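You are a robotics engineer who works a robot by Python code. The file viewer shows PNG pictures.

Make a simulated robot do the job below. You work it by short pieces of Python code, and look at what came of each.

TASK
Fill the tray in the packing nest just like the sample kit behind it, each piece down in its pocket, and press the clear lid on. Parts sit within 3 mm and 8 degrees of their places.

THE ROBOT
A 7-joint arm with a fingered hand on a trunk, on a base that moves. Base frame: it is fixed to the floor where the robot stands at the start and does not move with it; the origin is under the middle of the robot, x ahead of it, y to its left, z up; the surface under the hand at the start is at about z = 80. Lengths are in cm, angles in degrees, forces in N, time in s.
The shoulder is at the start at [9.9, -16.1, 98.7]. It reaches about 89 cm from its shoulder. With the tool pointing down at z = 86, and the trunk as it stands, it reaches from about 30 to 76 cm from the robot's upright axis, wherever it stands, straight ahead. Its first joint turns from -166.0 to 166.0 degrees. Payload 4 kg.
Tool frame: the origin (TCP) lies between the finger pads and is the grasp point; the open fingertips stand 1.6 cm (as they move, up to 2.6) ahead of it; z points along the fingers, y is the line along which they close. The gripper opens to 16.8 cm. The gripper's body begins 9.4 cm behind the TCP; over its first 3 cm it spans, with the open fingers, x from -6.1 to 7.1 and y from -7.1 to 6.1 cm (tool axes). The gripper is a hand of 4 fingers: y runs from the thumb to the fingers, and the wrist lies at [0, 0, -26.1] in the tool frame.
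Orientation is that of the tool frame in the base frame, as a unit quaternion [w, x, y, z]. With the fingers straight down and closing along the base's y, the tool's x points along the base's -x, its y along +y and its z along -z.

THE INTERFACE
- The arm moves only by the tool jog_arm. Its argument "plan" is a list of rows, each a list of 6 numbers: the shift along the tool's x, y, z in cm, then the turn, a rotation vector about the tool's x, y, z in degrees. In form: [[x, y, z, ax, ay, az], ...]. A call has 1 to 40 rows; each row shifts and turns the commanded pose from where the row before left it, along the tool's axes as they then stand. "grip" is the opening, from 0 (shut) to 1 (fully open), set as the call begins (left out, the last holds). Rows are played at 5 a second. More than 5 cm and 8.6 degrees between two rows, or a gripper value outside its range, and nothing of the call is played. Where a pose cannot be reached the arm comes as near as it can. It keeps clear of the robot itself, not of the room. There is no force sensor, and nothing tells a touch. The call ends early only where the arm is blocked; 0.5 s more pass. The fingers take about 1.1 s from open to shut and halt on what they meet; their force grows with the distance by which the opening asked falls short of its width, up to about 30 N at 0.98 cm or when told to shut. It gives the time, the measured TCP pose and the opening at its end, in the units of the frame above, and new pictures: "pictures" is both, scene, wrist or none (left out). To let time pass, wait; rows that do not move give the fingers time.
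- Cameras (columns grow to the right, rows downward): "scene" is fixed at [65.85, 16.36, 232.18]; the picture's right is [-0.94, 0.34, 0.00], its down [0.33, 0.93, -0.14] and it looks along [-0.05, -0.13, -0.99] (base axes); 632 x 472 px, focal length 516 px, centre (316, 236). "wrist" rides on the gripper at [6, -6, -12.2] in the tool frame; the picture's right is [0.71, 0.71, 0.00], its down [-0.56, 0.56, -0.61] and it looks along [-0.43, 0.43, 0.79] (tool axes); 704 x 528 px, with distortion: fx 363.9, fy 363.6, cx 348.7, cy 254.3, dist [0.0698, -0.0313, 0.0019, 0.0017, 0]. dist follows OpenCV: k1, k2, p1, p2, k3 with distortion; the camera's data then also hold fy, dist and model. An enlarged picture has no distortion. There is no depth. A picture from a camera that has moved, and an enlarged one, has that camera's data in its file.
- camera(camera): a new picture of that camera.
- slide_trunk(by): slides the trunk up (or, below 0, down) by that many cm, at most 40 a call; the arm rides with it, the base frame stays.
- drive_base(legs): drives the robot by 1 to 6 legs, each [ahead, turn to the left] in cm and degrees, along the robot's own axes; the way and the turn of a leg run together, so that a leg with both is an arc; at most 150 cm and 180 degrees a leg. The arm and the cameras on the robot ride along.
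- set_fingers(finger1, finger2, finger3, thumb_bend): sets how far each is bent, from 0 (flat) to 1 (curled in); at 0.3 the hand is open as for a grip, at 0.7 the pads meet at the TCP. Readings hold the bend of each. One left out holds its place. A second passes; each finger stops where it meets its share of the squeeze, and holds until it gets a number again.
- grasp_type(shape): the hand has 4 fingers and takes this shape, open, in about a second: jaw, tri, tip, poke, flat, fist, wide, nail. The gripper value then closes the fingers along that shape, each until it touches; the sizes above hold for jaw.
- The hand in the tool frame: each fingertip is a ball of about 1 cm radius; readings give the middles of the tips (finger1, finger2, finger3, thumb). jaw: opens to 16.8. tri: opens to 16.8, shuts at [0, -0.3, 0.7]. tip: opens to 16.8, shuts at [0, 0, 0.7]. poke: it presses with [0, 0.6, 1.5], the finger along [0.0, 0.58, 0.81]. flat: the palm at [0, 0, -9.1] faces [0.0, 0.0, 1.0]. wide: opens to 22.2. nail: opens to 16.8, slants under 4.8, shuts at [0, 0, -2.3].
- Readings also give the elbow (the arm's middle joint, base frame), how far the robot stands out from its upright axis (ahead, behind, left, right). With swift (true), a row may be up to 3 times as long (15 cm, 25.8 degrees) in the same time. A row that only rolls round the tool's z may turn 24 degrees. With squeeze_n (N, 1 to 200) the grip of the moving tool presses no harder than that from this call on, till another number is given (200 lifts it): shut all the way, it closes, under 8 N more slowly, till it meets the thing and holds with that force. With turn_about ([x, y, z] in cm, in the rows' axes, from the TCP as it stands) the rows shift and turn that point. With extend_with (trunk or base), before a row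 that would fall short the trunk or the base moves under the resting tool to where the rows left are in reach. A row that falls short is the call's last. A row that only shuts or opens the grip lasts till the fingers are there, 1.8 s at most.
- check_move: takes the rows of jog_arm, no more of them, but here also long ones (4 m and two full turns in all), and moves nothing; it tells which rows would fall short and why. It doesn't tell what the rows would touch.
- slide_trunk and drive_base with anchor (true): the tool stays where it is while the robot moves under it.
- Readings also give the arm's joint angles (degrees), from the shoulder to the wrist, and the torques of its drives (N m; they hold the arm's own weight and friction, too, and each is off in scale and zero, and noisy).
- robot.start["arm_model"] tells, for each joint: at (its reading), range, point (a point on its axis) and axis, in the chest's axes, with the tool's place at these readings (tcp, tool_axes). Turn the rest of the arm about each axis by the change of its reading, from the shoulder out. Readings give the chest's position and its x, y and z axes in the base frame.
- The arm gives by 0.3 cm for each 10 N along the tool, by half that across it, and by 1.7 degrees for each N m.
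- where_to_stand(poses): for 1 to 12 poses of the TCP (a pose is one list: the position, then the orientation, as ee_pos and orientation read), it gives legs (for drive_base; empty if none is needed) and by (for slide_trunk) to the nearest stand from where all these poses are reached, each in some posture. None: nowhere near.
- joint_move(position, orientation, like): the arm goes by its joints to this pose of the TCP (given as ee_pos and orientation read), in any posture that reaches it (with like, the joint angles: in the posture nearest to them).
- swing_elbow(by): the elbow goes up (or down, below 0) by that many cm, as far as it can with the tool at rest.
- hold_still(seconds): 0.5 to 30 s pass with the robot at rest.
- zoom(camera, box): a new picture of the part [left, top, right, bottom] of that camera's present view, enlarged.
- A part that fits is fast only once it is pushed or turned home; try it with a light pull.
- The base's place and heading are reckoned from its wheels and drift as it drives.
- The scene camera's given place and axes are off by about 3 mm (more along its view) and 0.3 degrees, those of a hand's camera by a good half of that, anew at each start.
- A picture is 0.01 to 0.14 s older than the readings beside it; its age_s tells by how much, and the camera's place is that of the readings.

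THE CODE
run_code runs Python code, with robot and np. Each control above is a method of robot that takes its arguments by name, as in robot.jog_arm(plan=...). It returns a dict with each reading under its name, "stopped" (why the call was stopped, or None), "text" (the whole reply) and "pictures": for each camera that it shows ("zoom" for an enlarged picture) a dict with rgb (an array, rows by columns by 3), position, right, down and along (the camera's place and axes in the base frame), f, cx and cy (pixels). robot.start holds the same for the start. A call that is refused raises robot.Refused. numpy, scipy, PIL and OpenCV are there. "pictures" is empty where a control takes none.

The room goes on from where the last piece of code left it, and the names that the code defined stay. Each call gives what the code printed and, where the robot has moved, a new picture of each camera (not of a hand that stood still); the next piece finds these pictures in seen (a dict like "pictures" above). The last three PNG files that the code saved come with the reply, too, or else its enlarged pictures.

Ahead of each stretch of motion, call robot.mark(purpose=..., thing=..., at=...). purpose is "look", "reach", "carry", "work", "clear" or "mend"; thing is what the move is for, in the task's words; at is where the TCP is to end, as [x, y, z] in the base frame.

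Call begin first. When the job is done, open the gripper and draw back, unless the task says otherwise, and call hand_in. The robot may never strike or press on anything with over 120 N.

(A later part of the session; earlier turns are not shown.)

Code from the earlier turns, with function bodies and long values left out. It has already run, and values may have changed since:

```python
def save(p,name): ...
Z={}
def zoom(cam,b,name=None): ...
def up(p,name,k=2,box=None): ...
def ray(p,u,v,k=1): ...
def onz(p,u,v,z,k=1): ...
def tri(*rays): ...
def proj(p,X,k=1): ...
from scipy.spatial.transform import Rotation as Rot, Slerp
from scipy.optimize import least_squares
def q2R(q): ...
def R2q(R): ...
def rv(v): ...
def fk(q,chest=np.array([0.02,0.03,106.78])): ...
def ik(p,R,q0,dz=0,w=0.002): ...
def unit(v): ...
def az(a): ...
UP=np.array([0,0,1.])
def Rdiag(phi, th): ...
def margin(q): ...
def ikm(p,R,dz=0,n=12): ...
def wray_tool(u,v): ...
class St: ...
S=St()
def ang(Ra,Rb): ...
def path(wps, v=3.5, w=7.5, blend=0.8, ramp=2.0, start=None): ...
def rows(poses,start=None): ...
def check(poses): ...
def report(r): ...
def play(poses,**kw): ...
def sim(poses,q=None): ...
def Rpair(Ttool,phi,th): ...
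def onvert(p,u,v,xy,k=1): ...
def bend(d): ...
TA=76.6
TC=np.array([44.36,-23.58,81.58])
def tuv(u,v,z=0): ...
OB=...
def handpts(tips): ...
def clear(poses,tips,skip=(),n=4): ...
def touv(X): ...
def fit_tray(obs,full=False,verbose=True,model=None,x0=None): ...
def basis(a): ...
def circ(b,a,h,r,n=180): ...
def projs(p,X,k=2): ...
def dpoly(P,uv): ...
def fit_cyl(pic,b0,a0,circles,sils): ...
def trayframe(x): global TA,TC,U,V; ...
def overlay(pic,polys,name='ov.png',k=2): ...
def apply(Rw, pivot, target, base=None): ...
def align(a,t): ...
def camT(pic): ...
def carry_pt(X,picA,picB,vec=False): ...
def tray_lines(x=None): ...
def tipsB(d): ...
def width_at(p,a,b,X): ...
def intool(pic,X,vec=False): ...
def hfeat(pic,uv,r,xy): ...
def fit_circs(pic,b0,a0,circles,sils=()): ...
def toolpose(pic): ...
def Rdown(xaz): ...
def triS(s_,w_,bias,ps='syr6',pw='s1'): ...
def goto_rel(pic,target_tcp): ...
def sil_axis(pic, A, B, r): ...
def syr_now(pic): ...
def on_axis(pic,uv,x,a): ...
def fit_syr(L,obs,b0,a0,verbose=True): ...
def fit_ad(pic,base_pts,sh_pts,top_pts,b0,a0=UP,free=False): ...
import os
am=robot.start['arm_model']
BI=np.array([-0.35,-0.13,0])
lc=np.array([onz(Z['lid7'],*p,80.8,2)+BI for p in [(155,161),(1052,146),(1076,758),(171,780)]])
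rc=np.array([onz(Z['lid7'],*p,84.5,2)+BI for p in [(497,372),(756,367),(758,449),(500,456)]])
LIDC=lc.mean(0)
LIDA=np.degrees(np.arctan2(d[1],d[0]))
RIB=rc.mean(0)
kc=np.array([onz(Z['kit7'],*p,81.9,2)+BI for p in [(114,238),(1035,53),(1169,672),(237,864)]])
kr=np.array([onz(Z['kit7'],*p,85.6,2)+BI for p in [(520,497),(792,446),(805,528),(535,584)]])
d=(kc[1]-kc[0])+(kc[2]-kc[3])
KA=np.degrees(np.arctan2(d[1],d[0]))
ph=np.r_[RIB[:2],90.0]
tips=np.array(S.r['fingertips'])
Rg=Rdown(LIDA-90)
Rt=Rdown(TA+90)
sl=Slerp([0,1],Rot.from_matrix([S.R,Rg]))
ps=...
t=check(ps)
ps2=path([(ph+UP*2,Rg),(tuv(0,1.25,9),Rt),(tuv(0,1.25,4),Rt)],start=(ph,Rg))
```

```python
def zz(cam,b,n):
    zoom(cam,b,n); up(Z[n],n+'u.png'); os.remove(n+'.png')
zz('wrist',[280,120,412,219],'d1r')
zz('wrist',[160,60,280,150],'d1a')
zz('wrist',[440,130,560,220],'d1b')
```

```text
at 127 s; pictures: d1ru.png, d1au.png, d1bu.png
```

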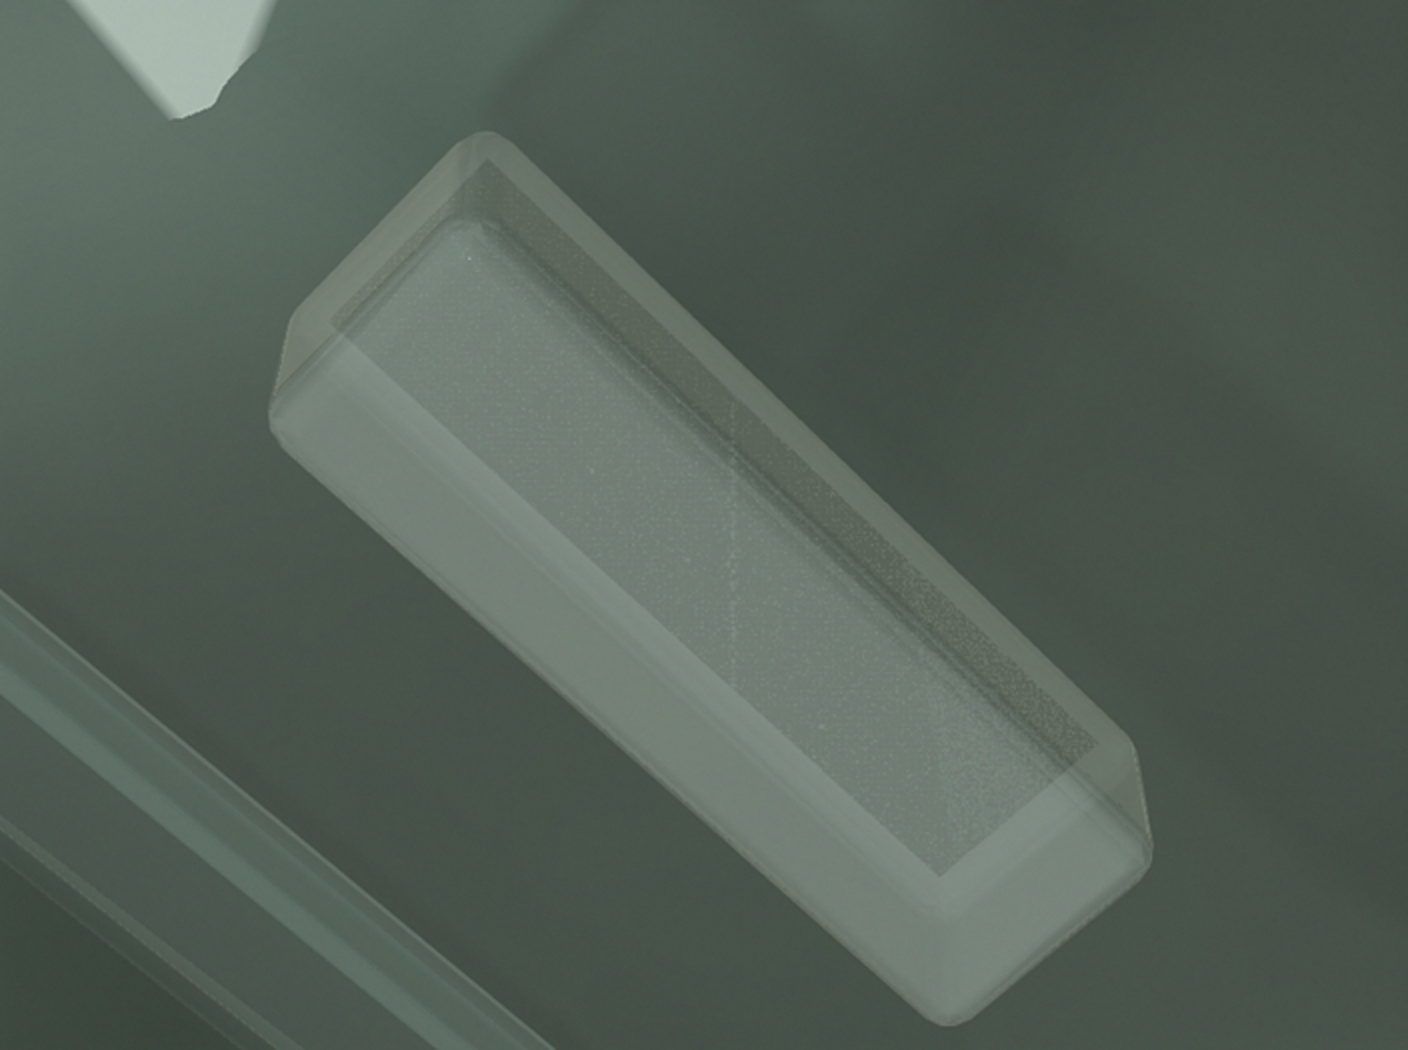

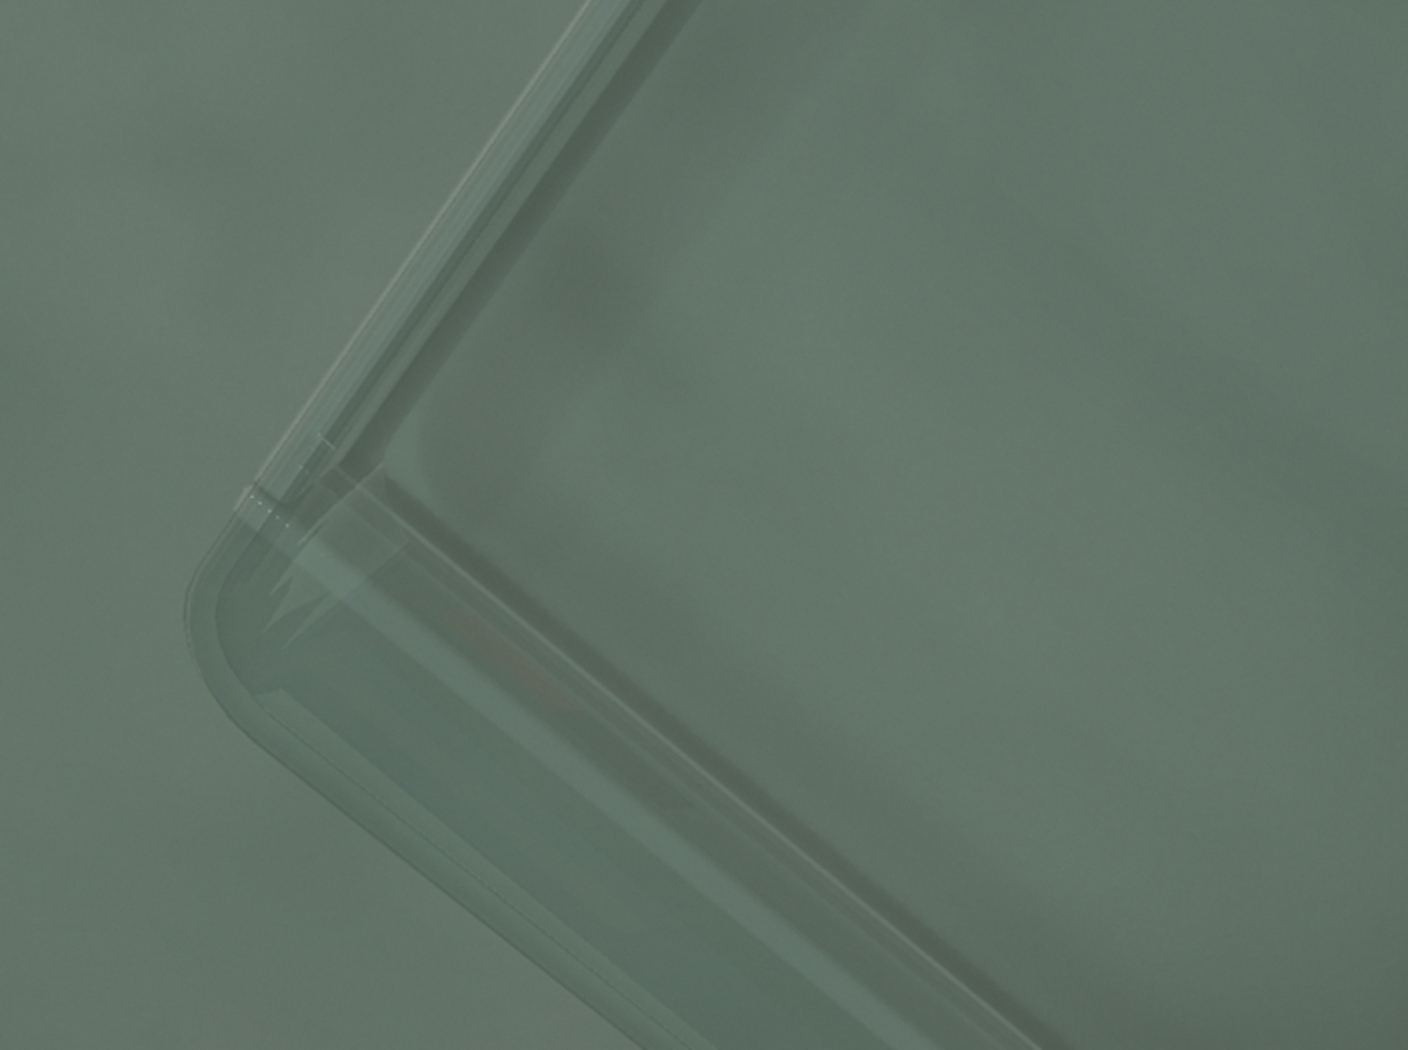

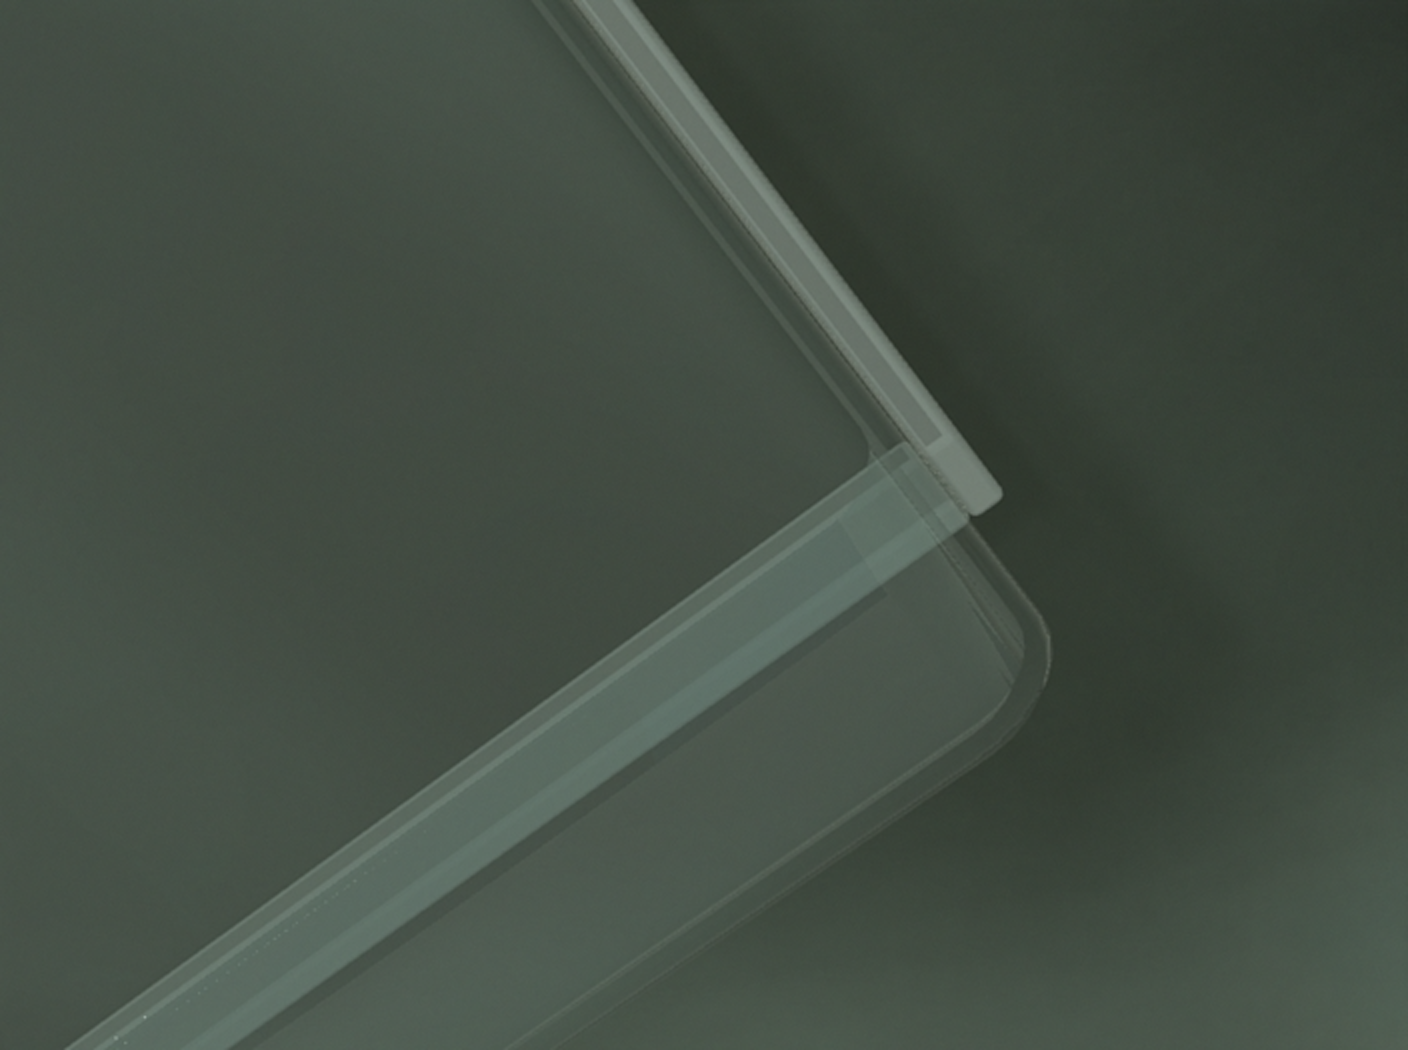

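```python
zz('wrist',[120,210,280,330],'d1s')
zz('wrist',[260,290,380,380],'d1t')
zz('wrist',[150,300,290,405],'d1l')
```

```text
at 127 s; pictures: d1su.png, d1tu.png, d1lu.png
```

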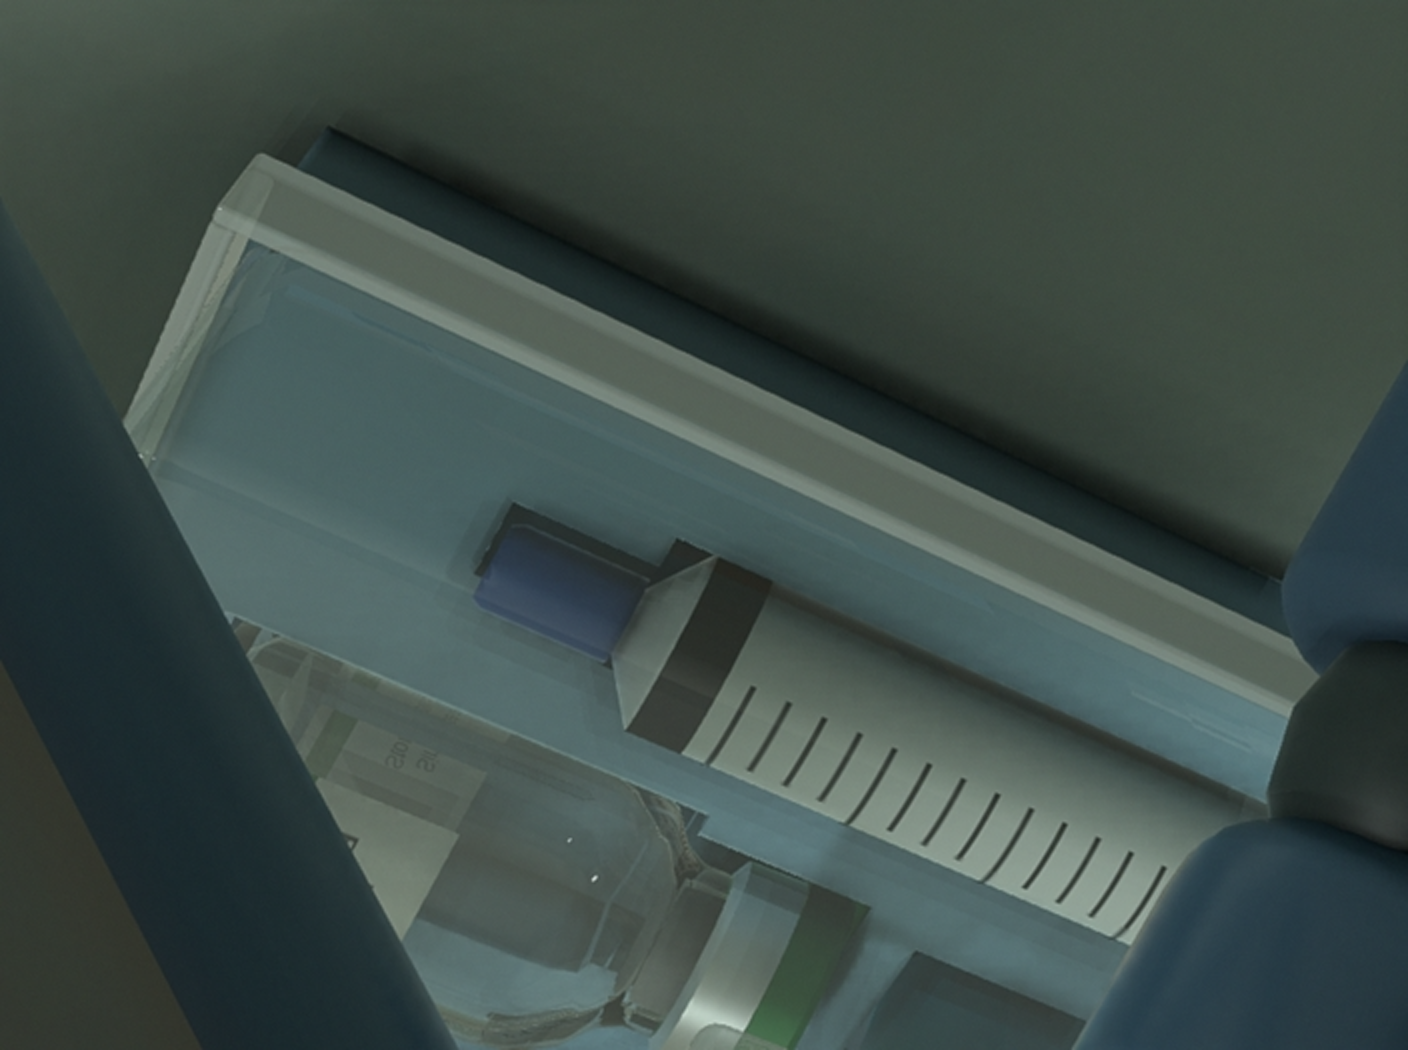

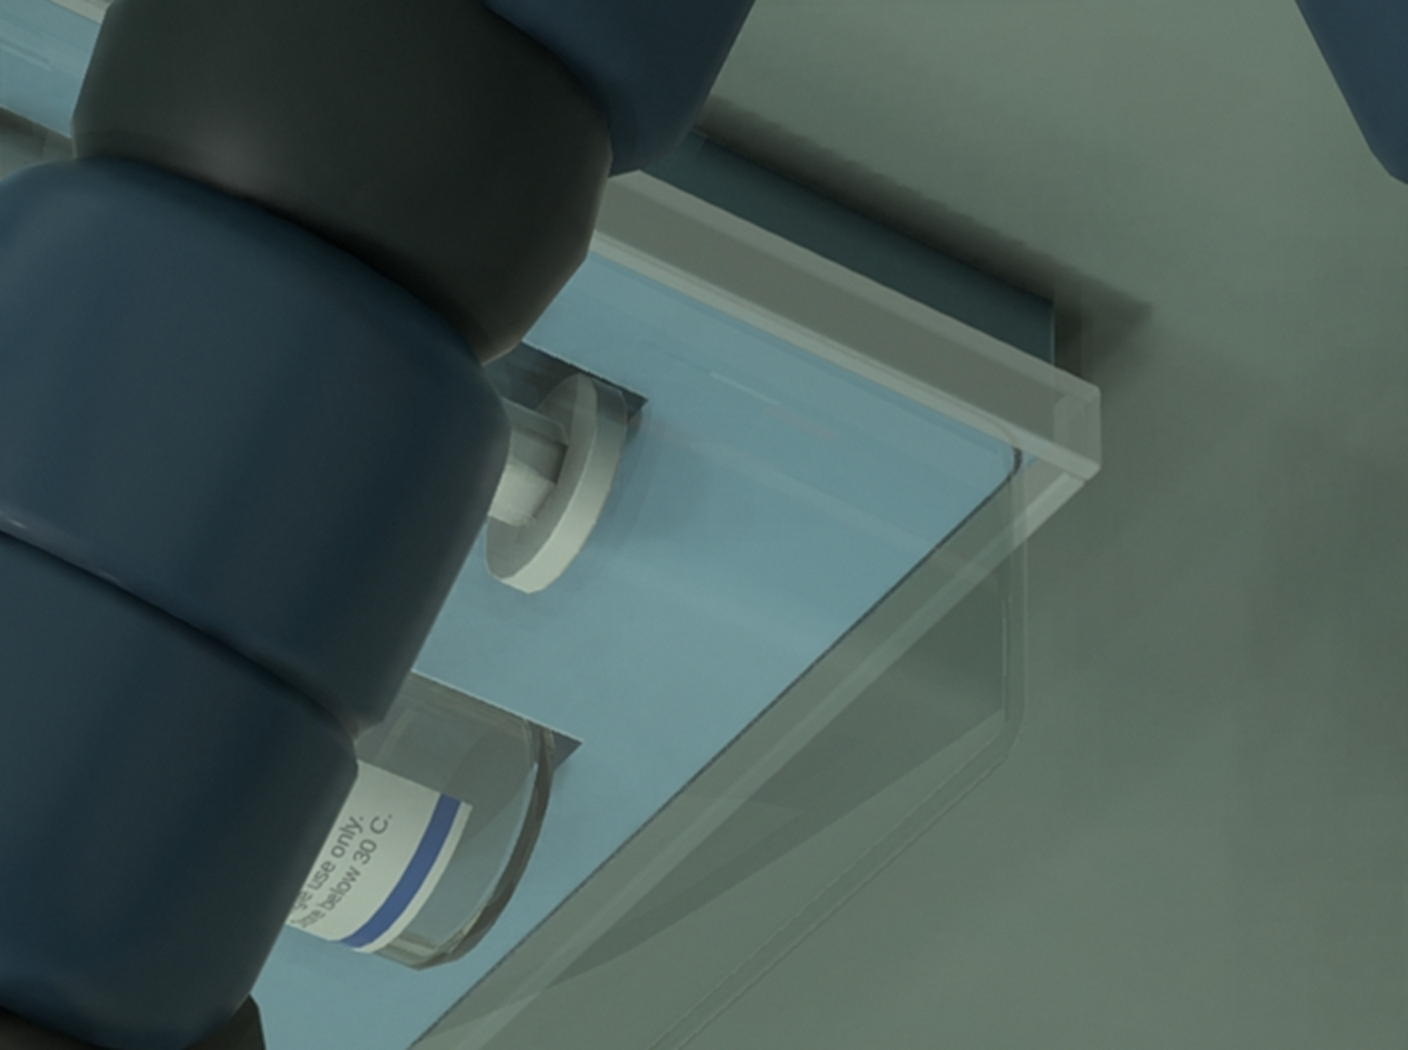

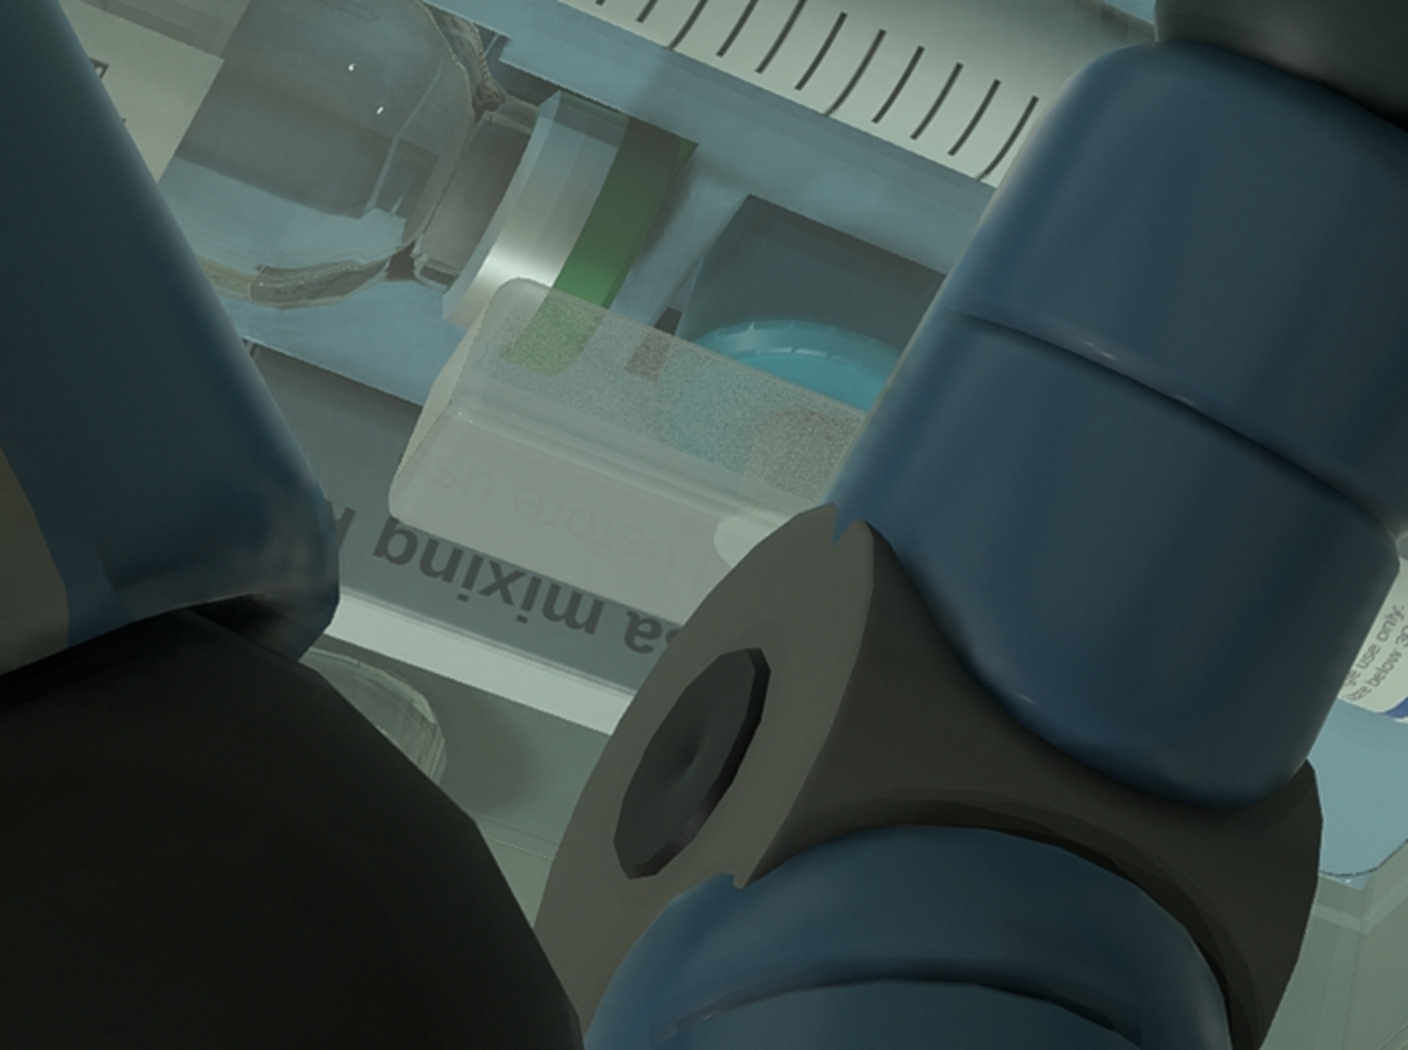

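```python
flat=[(487,160),(331,320),(940,878),(1099,743)]
for z in (83.0,83.2,83.4,83.6):
    P=np.array([onz(Z['d1r'],*p,z,2) for p in flat]); c=P.mean(0)
    d=(P[0]+P[1]-P[2]-P[3])/2
    print(z,c.round(2),'len',np.linalg.norm(d).round(2),'w',np.linalg.norm((P[0]+P[3]-P[1]-P[2])/2).round(2),'az',np.degrees(np.arctan2(d[1],d[0])).round(2))
for z in (80.7,80.8,80.9):
    a=onz(Z['d1a'],233,510,z,2); b=onz(Z['d1b'],1005,495,z,2); print(z,a,b,(a+b)/2,np.linalg.norm(a-b),np.hypot(17.5,11.7))
# rounded-box silhouette fit
sil=[(485,131),(400,202),(310,295),(285,340),(269,410),(290,452),(500,637),(750,855),(925,1012),(948,1026),(1050,957),(1140,882),(1152,850),(1143,795),(1125,728),(900,511),(700,320),(530,160)]
def sd_ray(o,d,c,Rm,h,rad):
    t=np.linspace(14,26,2400)[:,None]; X=(o+t*d-c)@Rm; q=np.abs(X)-(h-rad)
    return (np.linalg.norm(np.maximum(q,0),axis=1)+np.minimum(q.max(1),0)-rad).min()
def fr(x,zb):
    cx,cy,yaw,a,b,H,rad=x; Rm=np.c_[az(yaw),az(yaw+90),UP]; c=np.array([cx,cy,zb+H/2]); o=[]
    for p in sil: o.append(sd_ray(*ray(Z['d1r'],*p,2),c,Rm,np.array([a,b,H/2]),rad))
    for p,(su,sv) in zip(flat,[(1,-1),(1,1),(-1,1),(-1,-1)]):
        o+=list((onz(Z['d1r'],*p,zb,2)-(c+Rm@[su*(a-rad),sv*(b-rad),0]))[:2])
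    return np.array(o)
for zb in (83.2,83.4):
    s=least_squares(fr,[58.6,31.6,161.4,2.5,0.75,1.2,0.15],args=(zb,),diff_step=1e-4); print(zb,s.x.round(3),np.abs(s.fun).max())
print(toolpose('d1r')[0], Z['d1r']['position'])
```

```text
83.0 [58.72 31.52 83.  ] len 4.64 w 1.2 az 161.07
83.2 [58.68 31.61 83.2 ] len 4.59 w 1.19 az 161.07
83.4 [58.64 31.69 83.4 ] len 4.54 w 1.18 az 161.07
83.6 [58.6  31.77 83.6 ] len 4.5 w 1.16 az 161.07
80.7 [48.85 29.96 80.7 ] [69.32 35.41 80.7 ] [59.08 32.68 80.7 ] 21.185055668502084 21.050890717496966
80.8 [48.88 30.   80.8 ] [69.25 35.43 80.8 ] [59.06 32.71 80.8 ] 21.087338622060646 21.050890717496966
80.9 [48.9  30.05 80.9 ] [69.19 35.45 80.9 ] [59.04 32.75 80.9 ] 20.989621575619214 21.050890717496966
83.2 [ 58.68  31.61 161.13   2.5    0.79   1.39   0.2 ] 0.016825241492210097
83.4 [ 58.64  31.7  161.14   2.47   0.78   1.38   0.2 ] 0.01689487257517186
[58.49 32.09 90.21] [ 54.75  39.74 102.38]
at 127 s; pictures: none, as the robot has not moved
```

```python
LIDA=161.15; RIB=np.array([58.685,31.60,83.18]); LIDC=np.array([59.055,32.72,80.83])
Rg=Rdown(LIDA-90)
pg=goto_rel('d1r',np.r_[RIB[:2],84.95]); print(pg,S.p)
r=robot.set_fingers(finger1=0.625,finger3=0.625,finger2=0.545,thumb_bend=0.545); S.r=r; report(r); print(r['bend'])
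ps=path([(pg+UP*2.0,Rg,1.0),(pg+UP*0.5,Rg,0.6)],blend=0.6)
r=play(ps); print(r['bend'])
zz('wrist',[250,140,450,290],'d2r')
zz('wrist',[100,40,600,415],'d2')
```

```text
[58.9  31.12 84.74] [58.6  31.56 90.  ]
t 128.6 stopped None pos [58.42 31.95 90.24] err [-0.18  0.39  0.24] rot err [-0.09 -0.07 -0.02] gap 9.25 fingers
 tips [[8.86, -0.01, 0.69], [0.01, 4.22, 0.73], [-2.64, -0.03, 0.63], [0.01, -5.93, 1.23]] q [13.3, -57.9, 50.6, 56.3, 0.3, 73.2, 63.0] chest z 107.44
[0.32, 0.54, 0.62, 0.36]
t 130.8 stopped None pos [59.2  31.38 85.42] err [0.3  0.26 0.18] rot err [-0.09 -0.07  0.21] gap 3.6 fingers
 tips [[2.67, 0.08, 0.72], [-0.02, 4.35, 0.68], [-2.64, -0.03, 0.63], [-0.08, -4.31, 0.58]] q [14.9, -58.8, 54.9, 57.6, 0.2, 67.6, 62.4] chest z 106.94
[0.61, 0.54, 0.62, 0.54]
at 131 s; pictures: scene, wrist, d2ru.png, d2u.png
```

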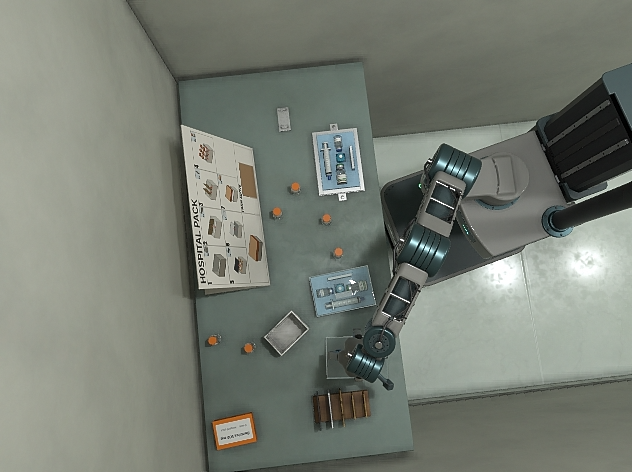

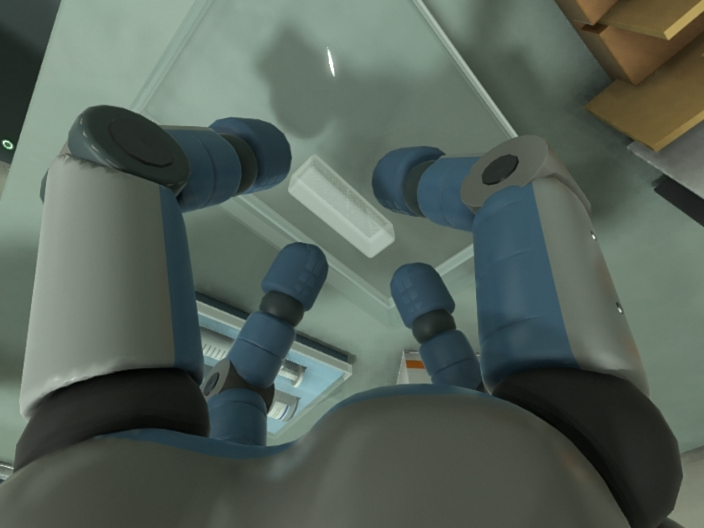

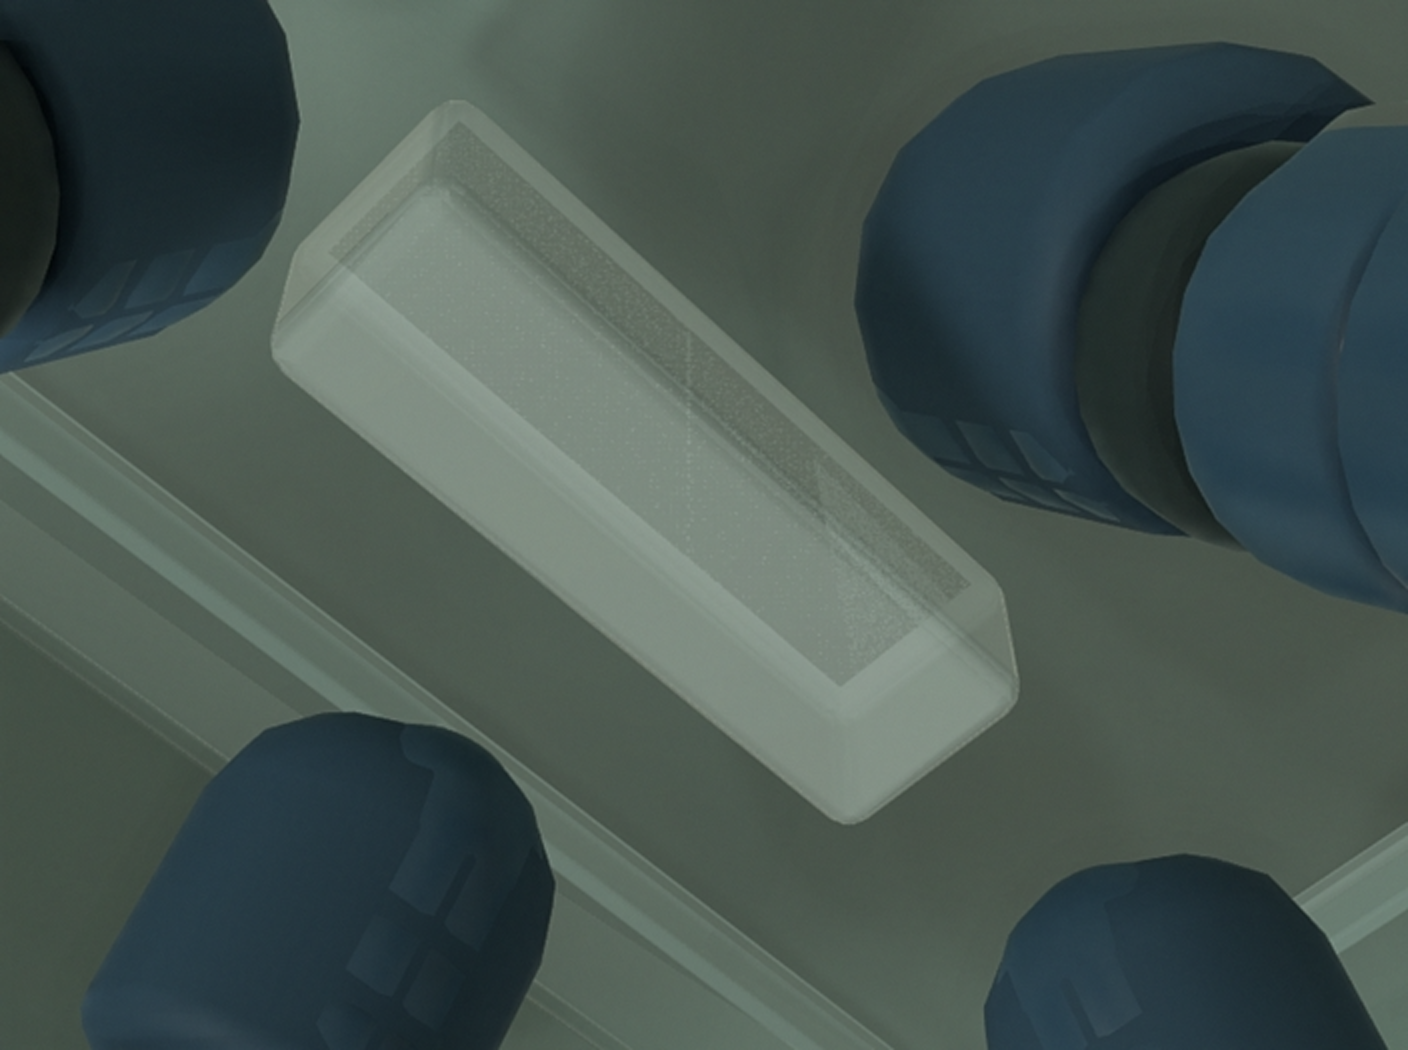

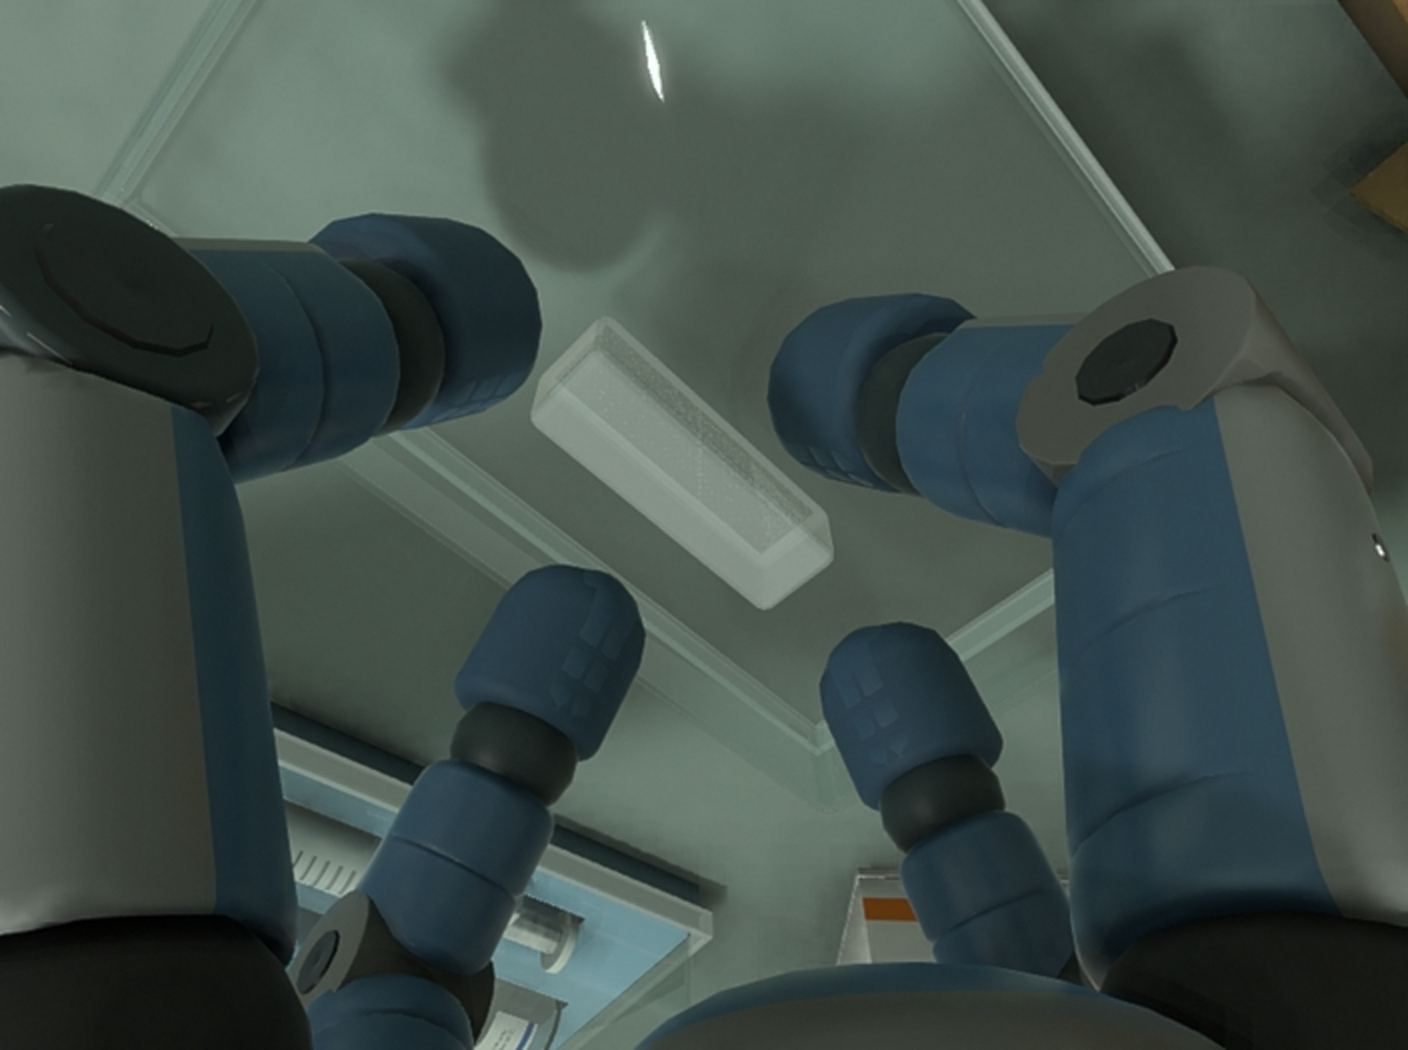

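```python
def fit_rib(pic,flat,x0):
    def f(x):
        Rm=np.c_[az(x[3]),az(x[3]+90),UP]
        return np.concatenate([proj(Z[pic],x[:3]+Rm@[su*2.3,sv*0.6,0],2)-p for p,(su,sv) in zip(flat,[(1,-1),(1,1),(-1,1),(-1,-1)])])
    s=least_squares(f,x0); print('rib',s.x,'res',s.fun.round(1)); return s.x
x1=fit_rib('d1r',flat,np.r_[RIB,LIDA])
x2=fit_rib('d2r',[(458,122),(329,252),(841,687),(970,585)],np.r_[RIB,LIDA])
print('in tool',intool('d2r',x2[:3]), toolpose('d2r')[0], intool('d2r',az(x2[3]),True))
```

```text
rib [ 58.69  31.58  83.15 161.09] res [ 1.6 -1.  -1.5  1.5 -0.2 -0.9 -0.   0.3]
rib [ 58.72  31.44  83.04 161.2 ] res [ 1.1 -0.4 -0.9  1.  -1.3  0.1  1.  -0.7]
in tool [ 0.08 -0.36  2.19] [59.04 31.26 85.23] [ 0. -1. -0.]
at 131 s; pictures: none, as the robot has not moved
```

```python
p1=S.p+S.R@np.array([0.14,-0.26,0.45])
r=play(path([(p1,Rg)],v=0.3),squeeze_n=20)
zz('wrist',[250,140,450,290],'d3r')
```

```text
t 131.8 stopped None pos [58.86 31.47 84.79] err [ 0.16  0.13 -0.  ] rot err [-0.09 -0.07  0.21] gap 3.53 fingers
 tips [[2.63, 0.01, 0.73], [-0.02, 4.35, 0.68], [-2.64, -0.03, 0.63], [-0.08, -4.31, 0.58]] q [14.8, -59.2, 55.2, 58.0, 0.3, 66.8, 62.8] chest z 106.94
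at 132 s; pictures: scene, wrist, d3ru.png
```

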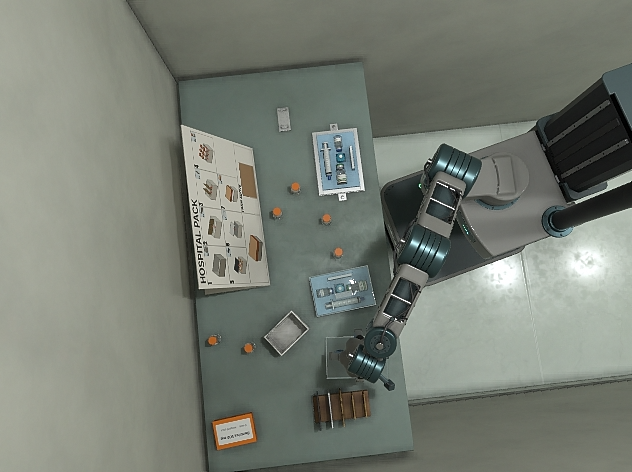

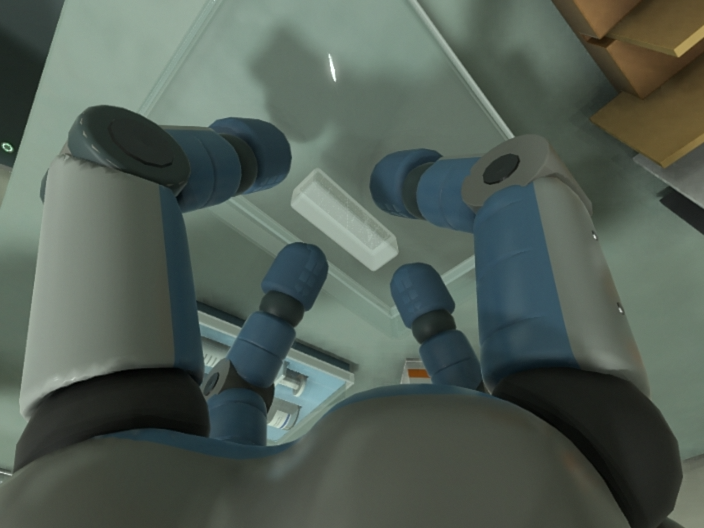

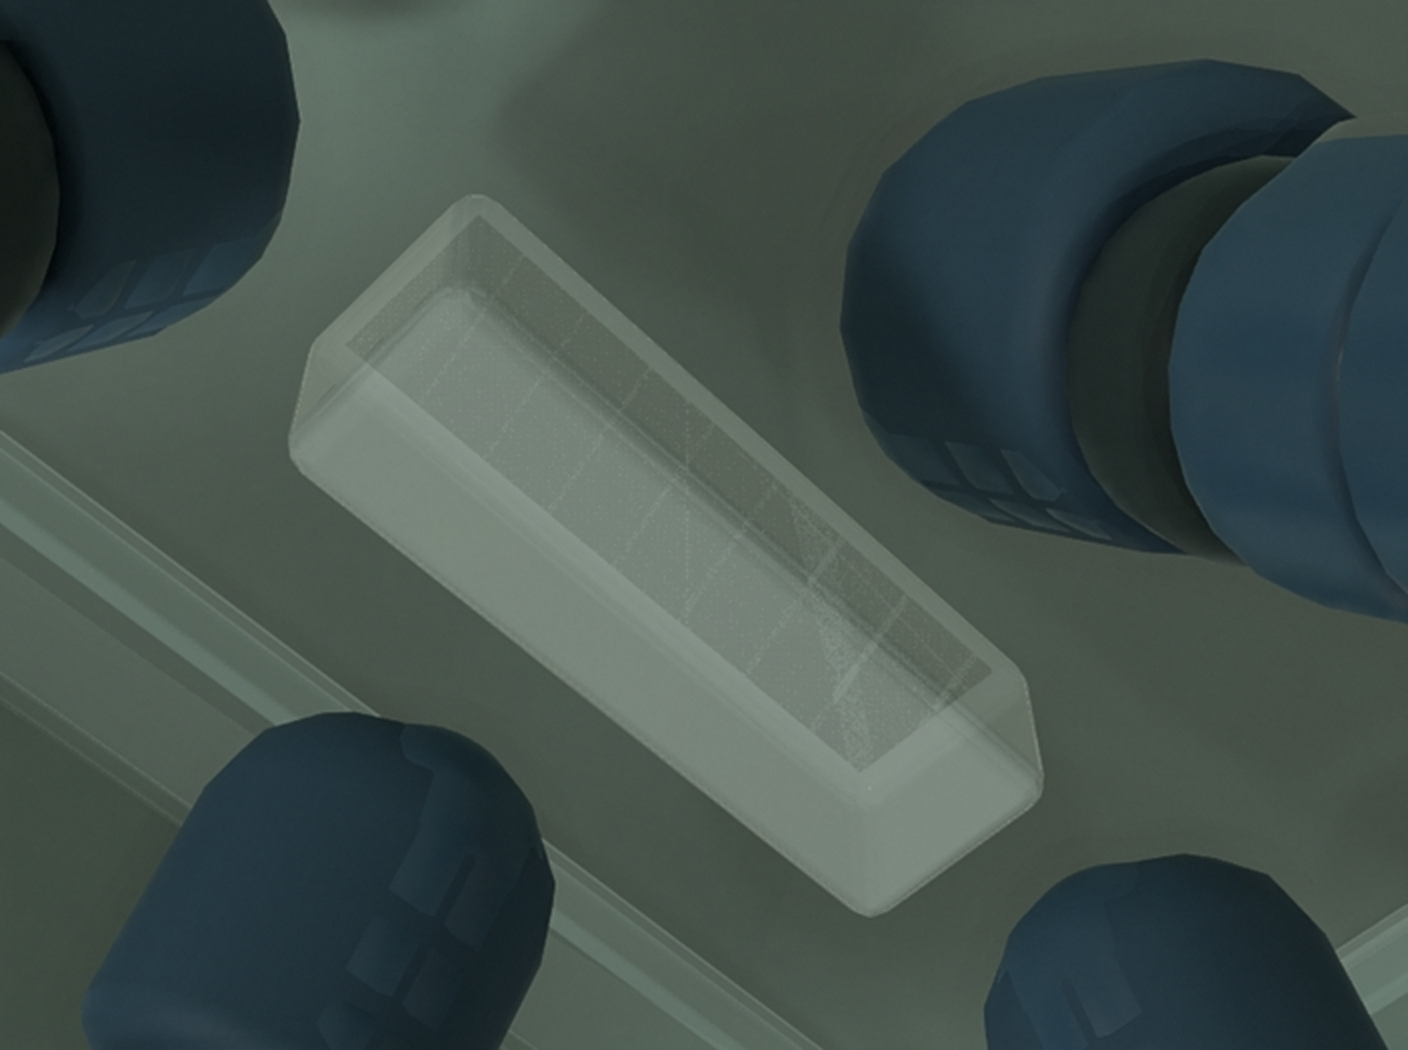

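```python
x3=fit_rib('d3r',[(479,215),(345,346),(861,773),(992,671)],np.r_[RIB,LIDA])
q=intool('d3r',x3[:3]); print('in tool',q)
assert abs(q[0]+0.08)<0.3 and abs(q[1]+0.08)<0.3 and 1.5<q[2]<1.9
r=robot.set_fingers(finger1=0.70,finger3=0.70,finger2=0.62,thumb_bend=0.62); S.r=r; report(r); print(r['bend'])
r=robot.hold_still(seconds=0.5); S.r=r; report(r); print(r['bend'])
zz('wrist',[250,140,450,290],'d4r')
zz('wrist',[100,0,600,375],'d4')
```

```text
rib [ 58.75  31.62  83.06 161.26] res [-0.6  0.6  0.5 -0.6 -0.9 -0.4  1.1  0.3]
in tool [-0.09 -0.01  1.7 ]
t 133.1 stopped None pos [58.84 31.57 85.17] err [0.14 0.23 0.38] rot err [-0.31 -0.36  0.3 ] gap 1.45 fingers
 tips [[1.37, -0.03, 0.8], [0.02, 3.77, 0.96], [-1.73, 0.01, 1.02], [0.04, -2.6, 0.78]] q [14.8, -59.4, 55.0, 58.0, 1.1, 67.0, 62.2] chest z 106.94
[0.67, 0.56, 0.65, 0.63]
t 133.6 stopped None pos [58.89 31.59 85.19] err [0.19 0.25 0.4 ] rot err [-0.19 -0.13  0.14] gap 1.56 fingers
 tips [[1.23, -0.06, 0.72], [0.02, 3.77, 0.96], [-1.73, 0.01, 1.02], [0.01, -2.71, 0.57]] q [14.6, -59.1, 55.1, 57.8, 0.7, 67.2, 62.5] chest z 106.94
[0.68, 0.56, 0.65, 0.6]
at 134 s; pictures: scene, wrist, d4ru.png, d4u.png
```

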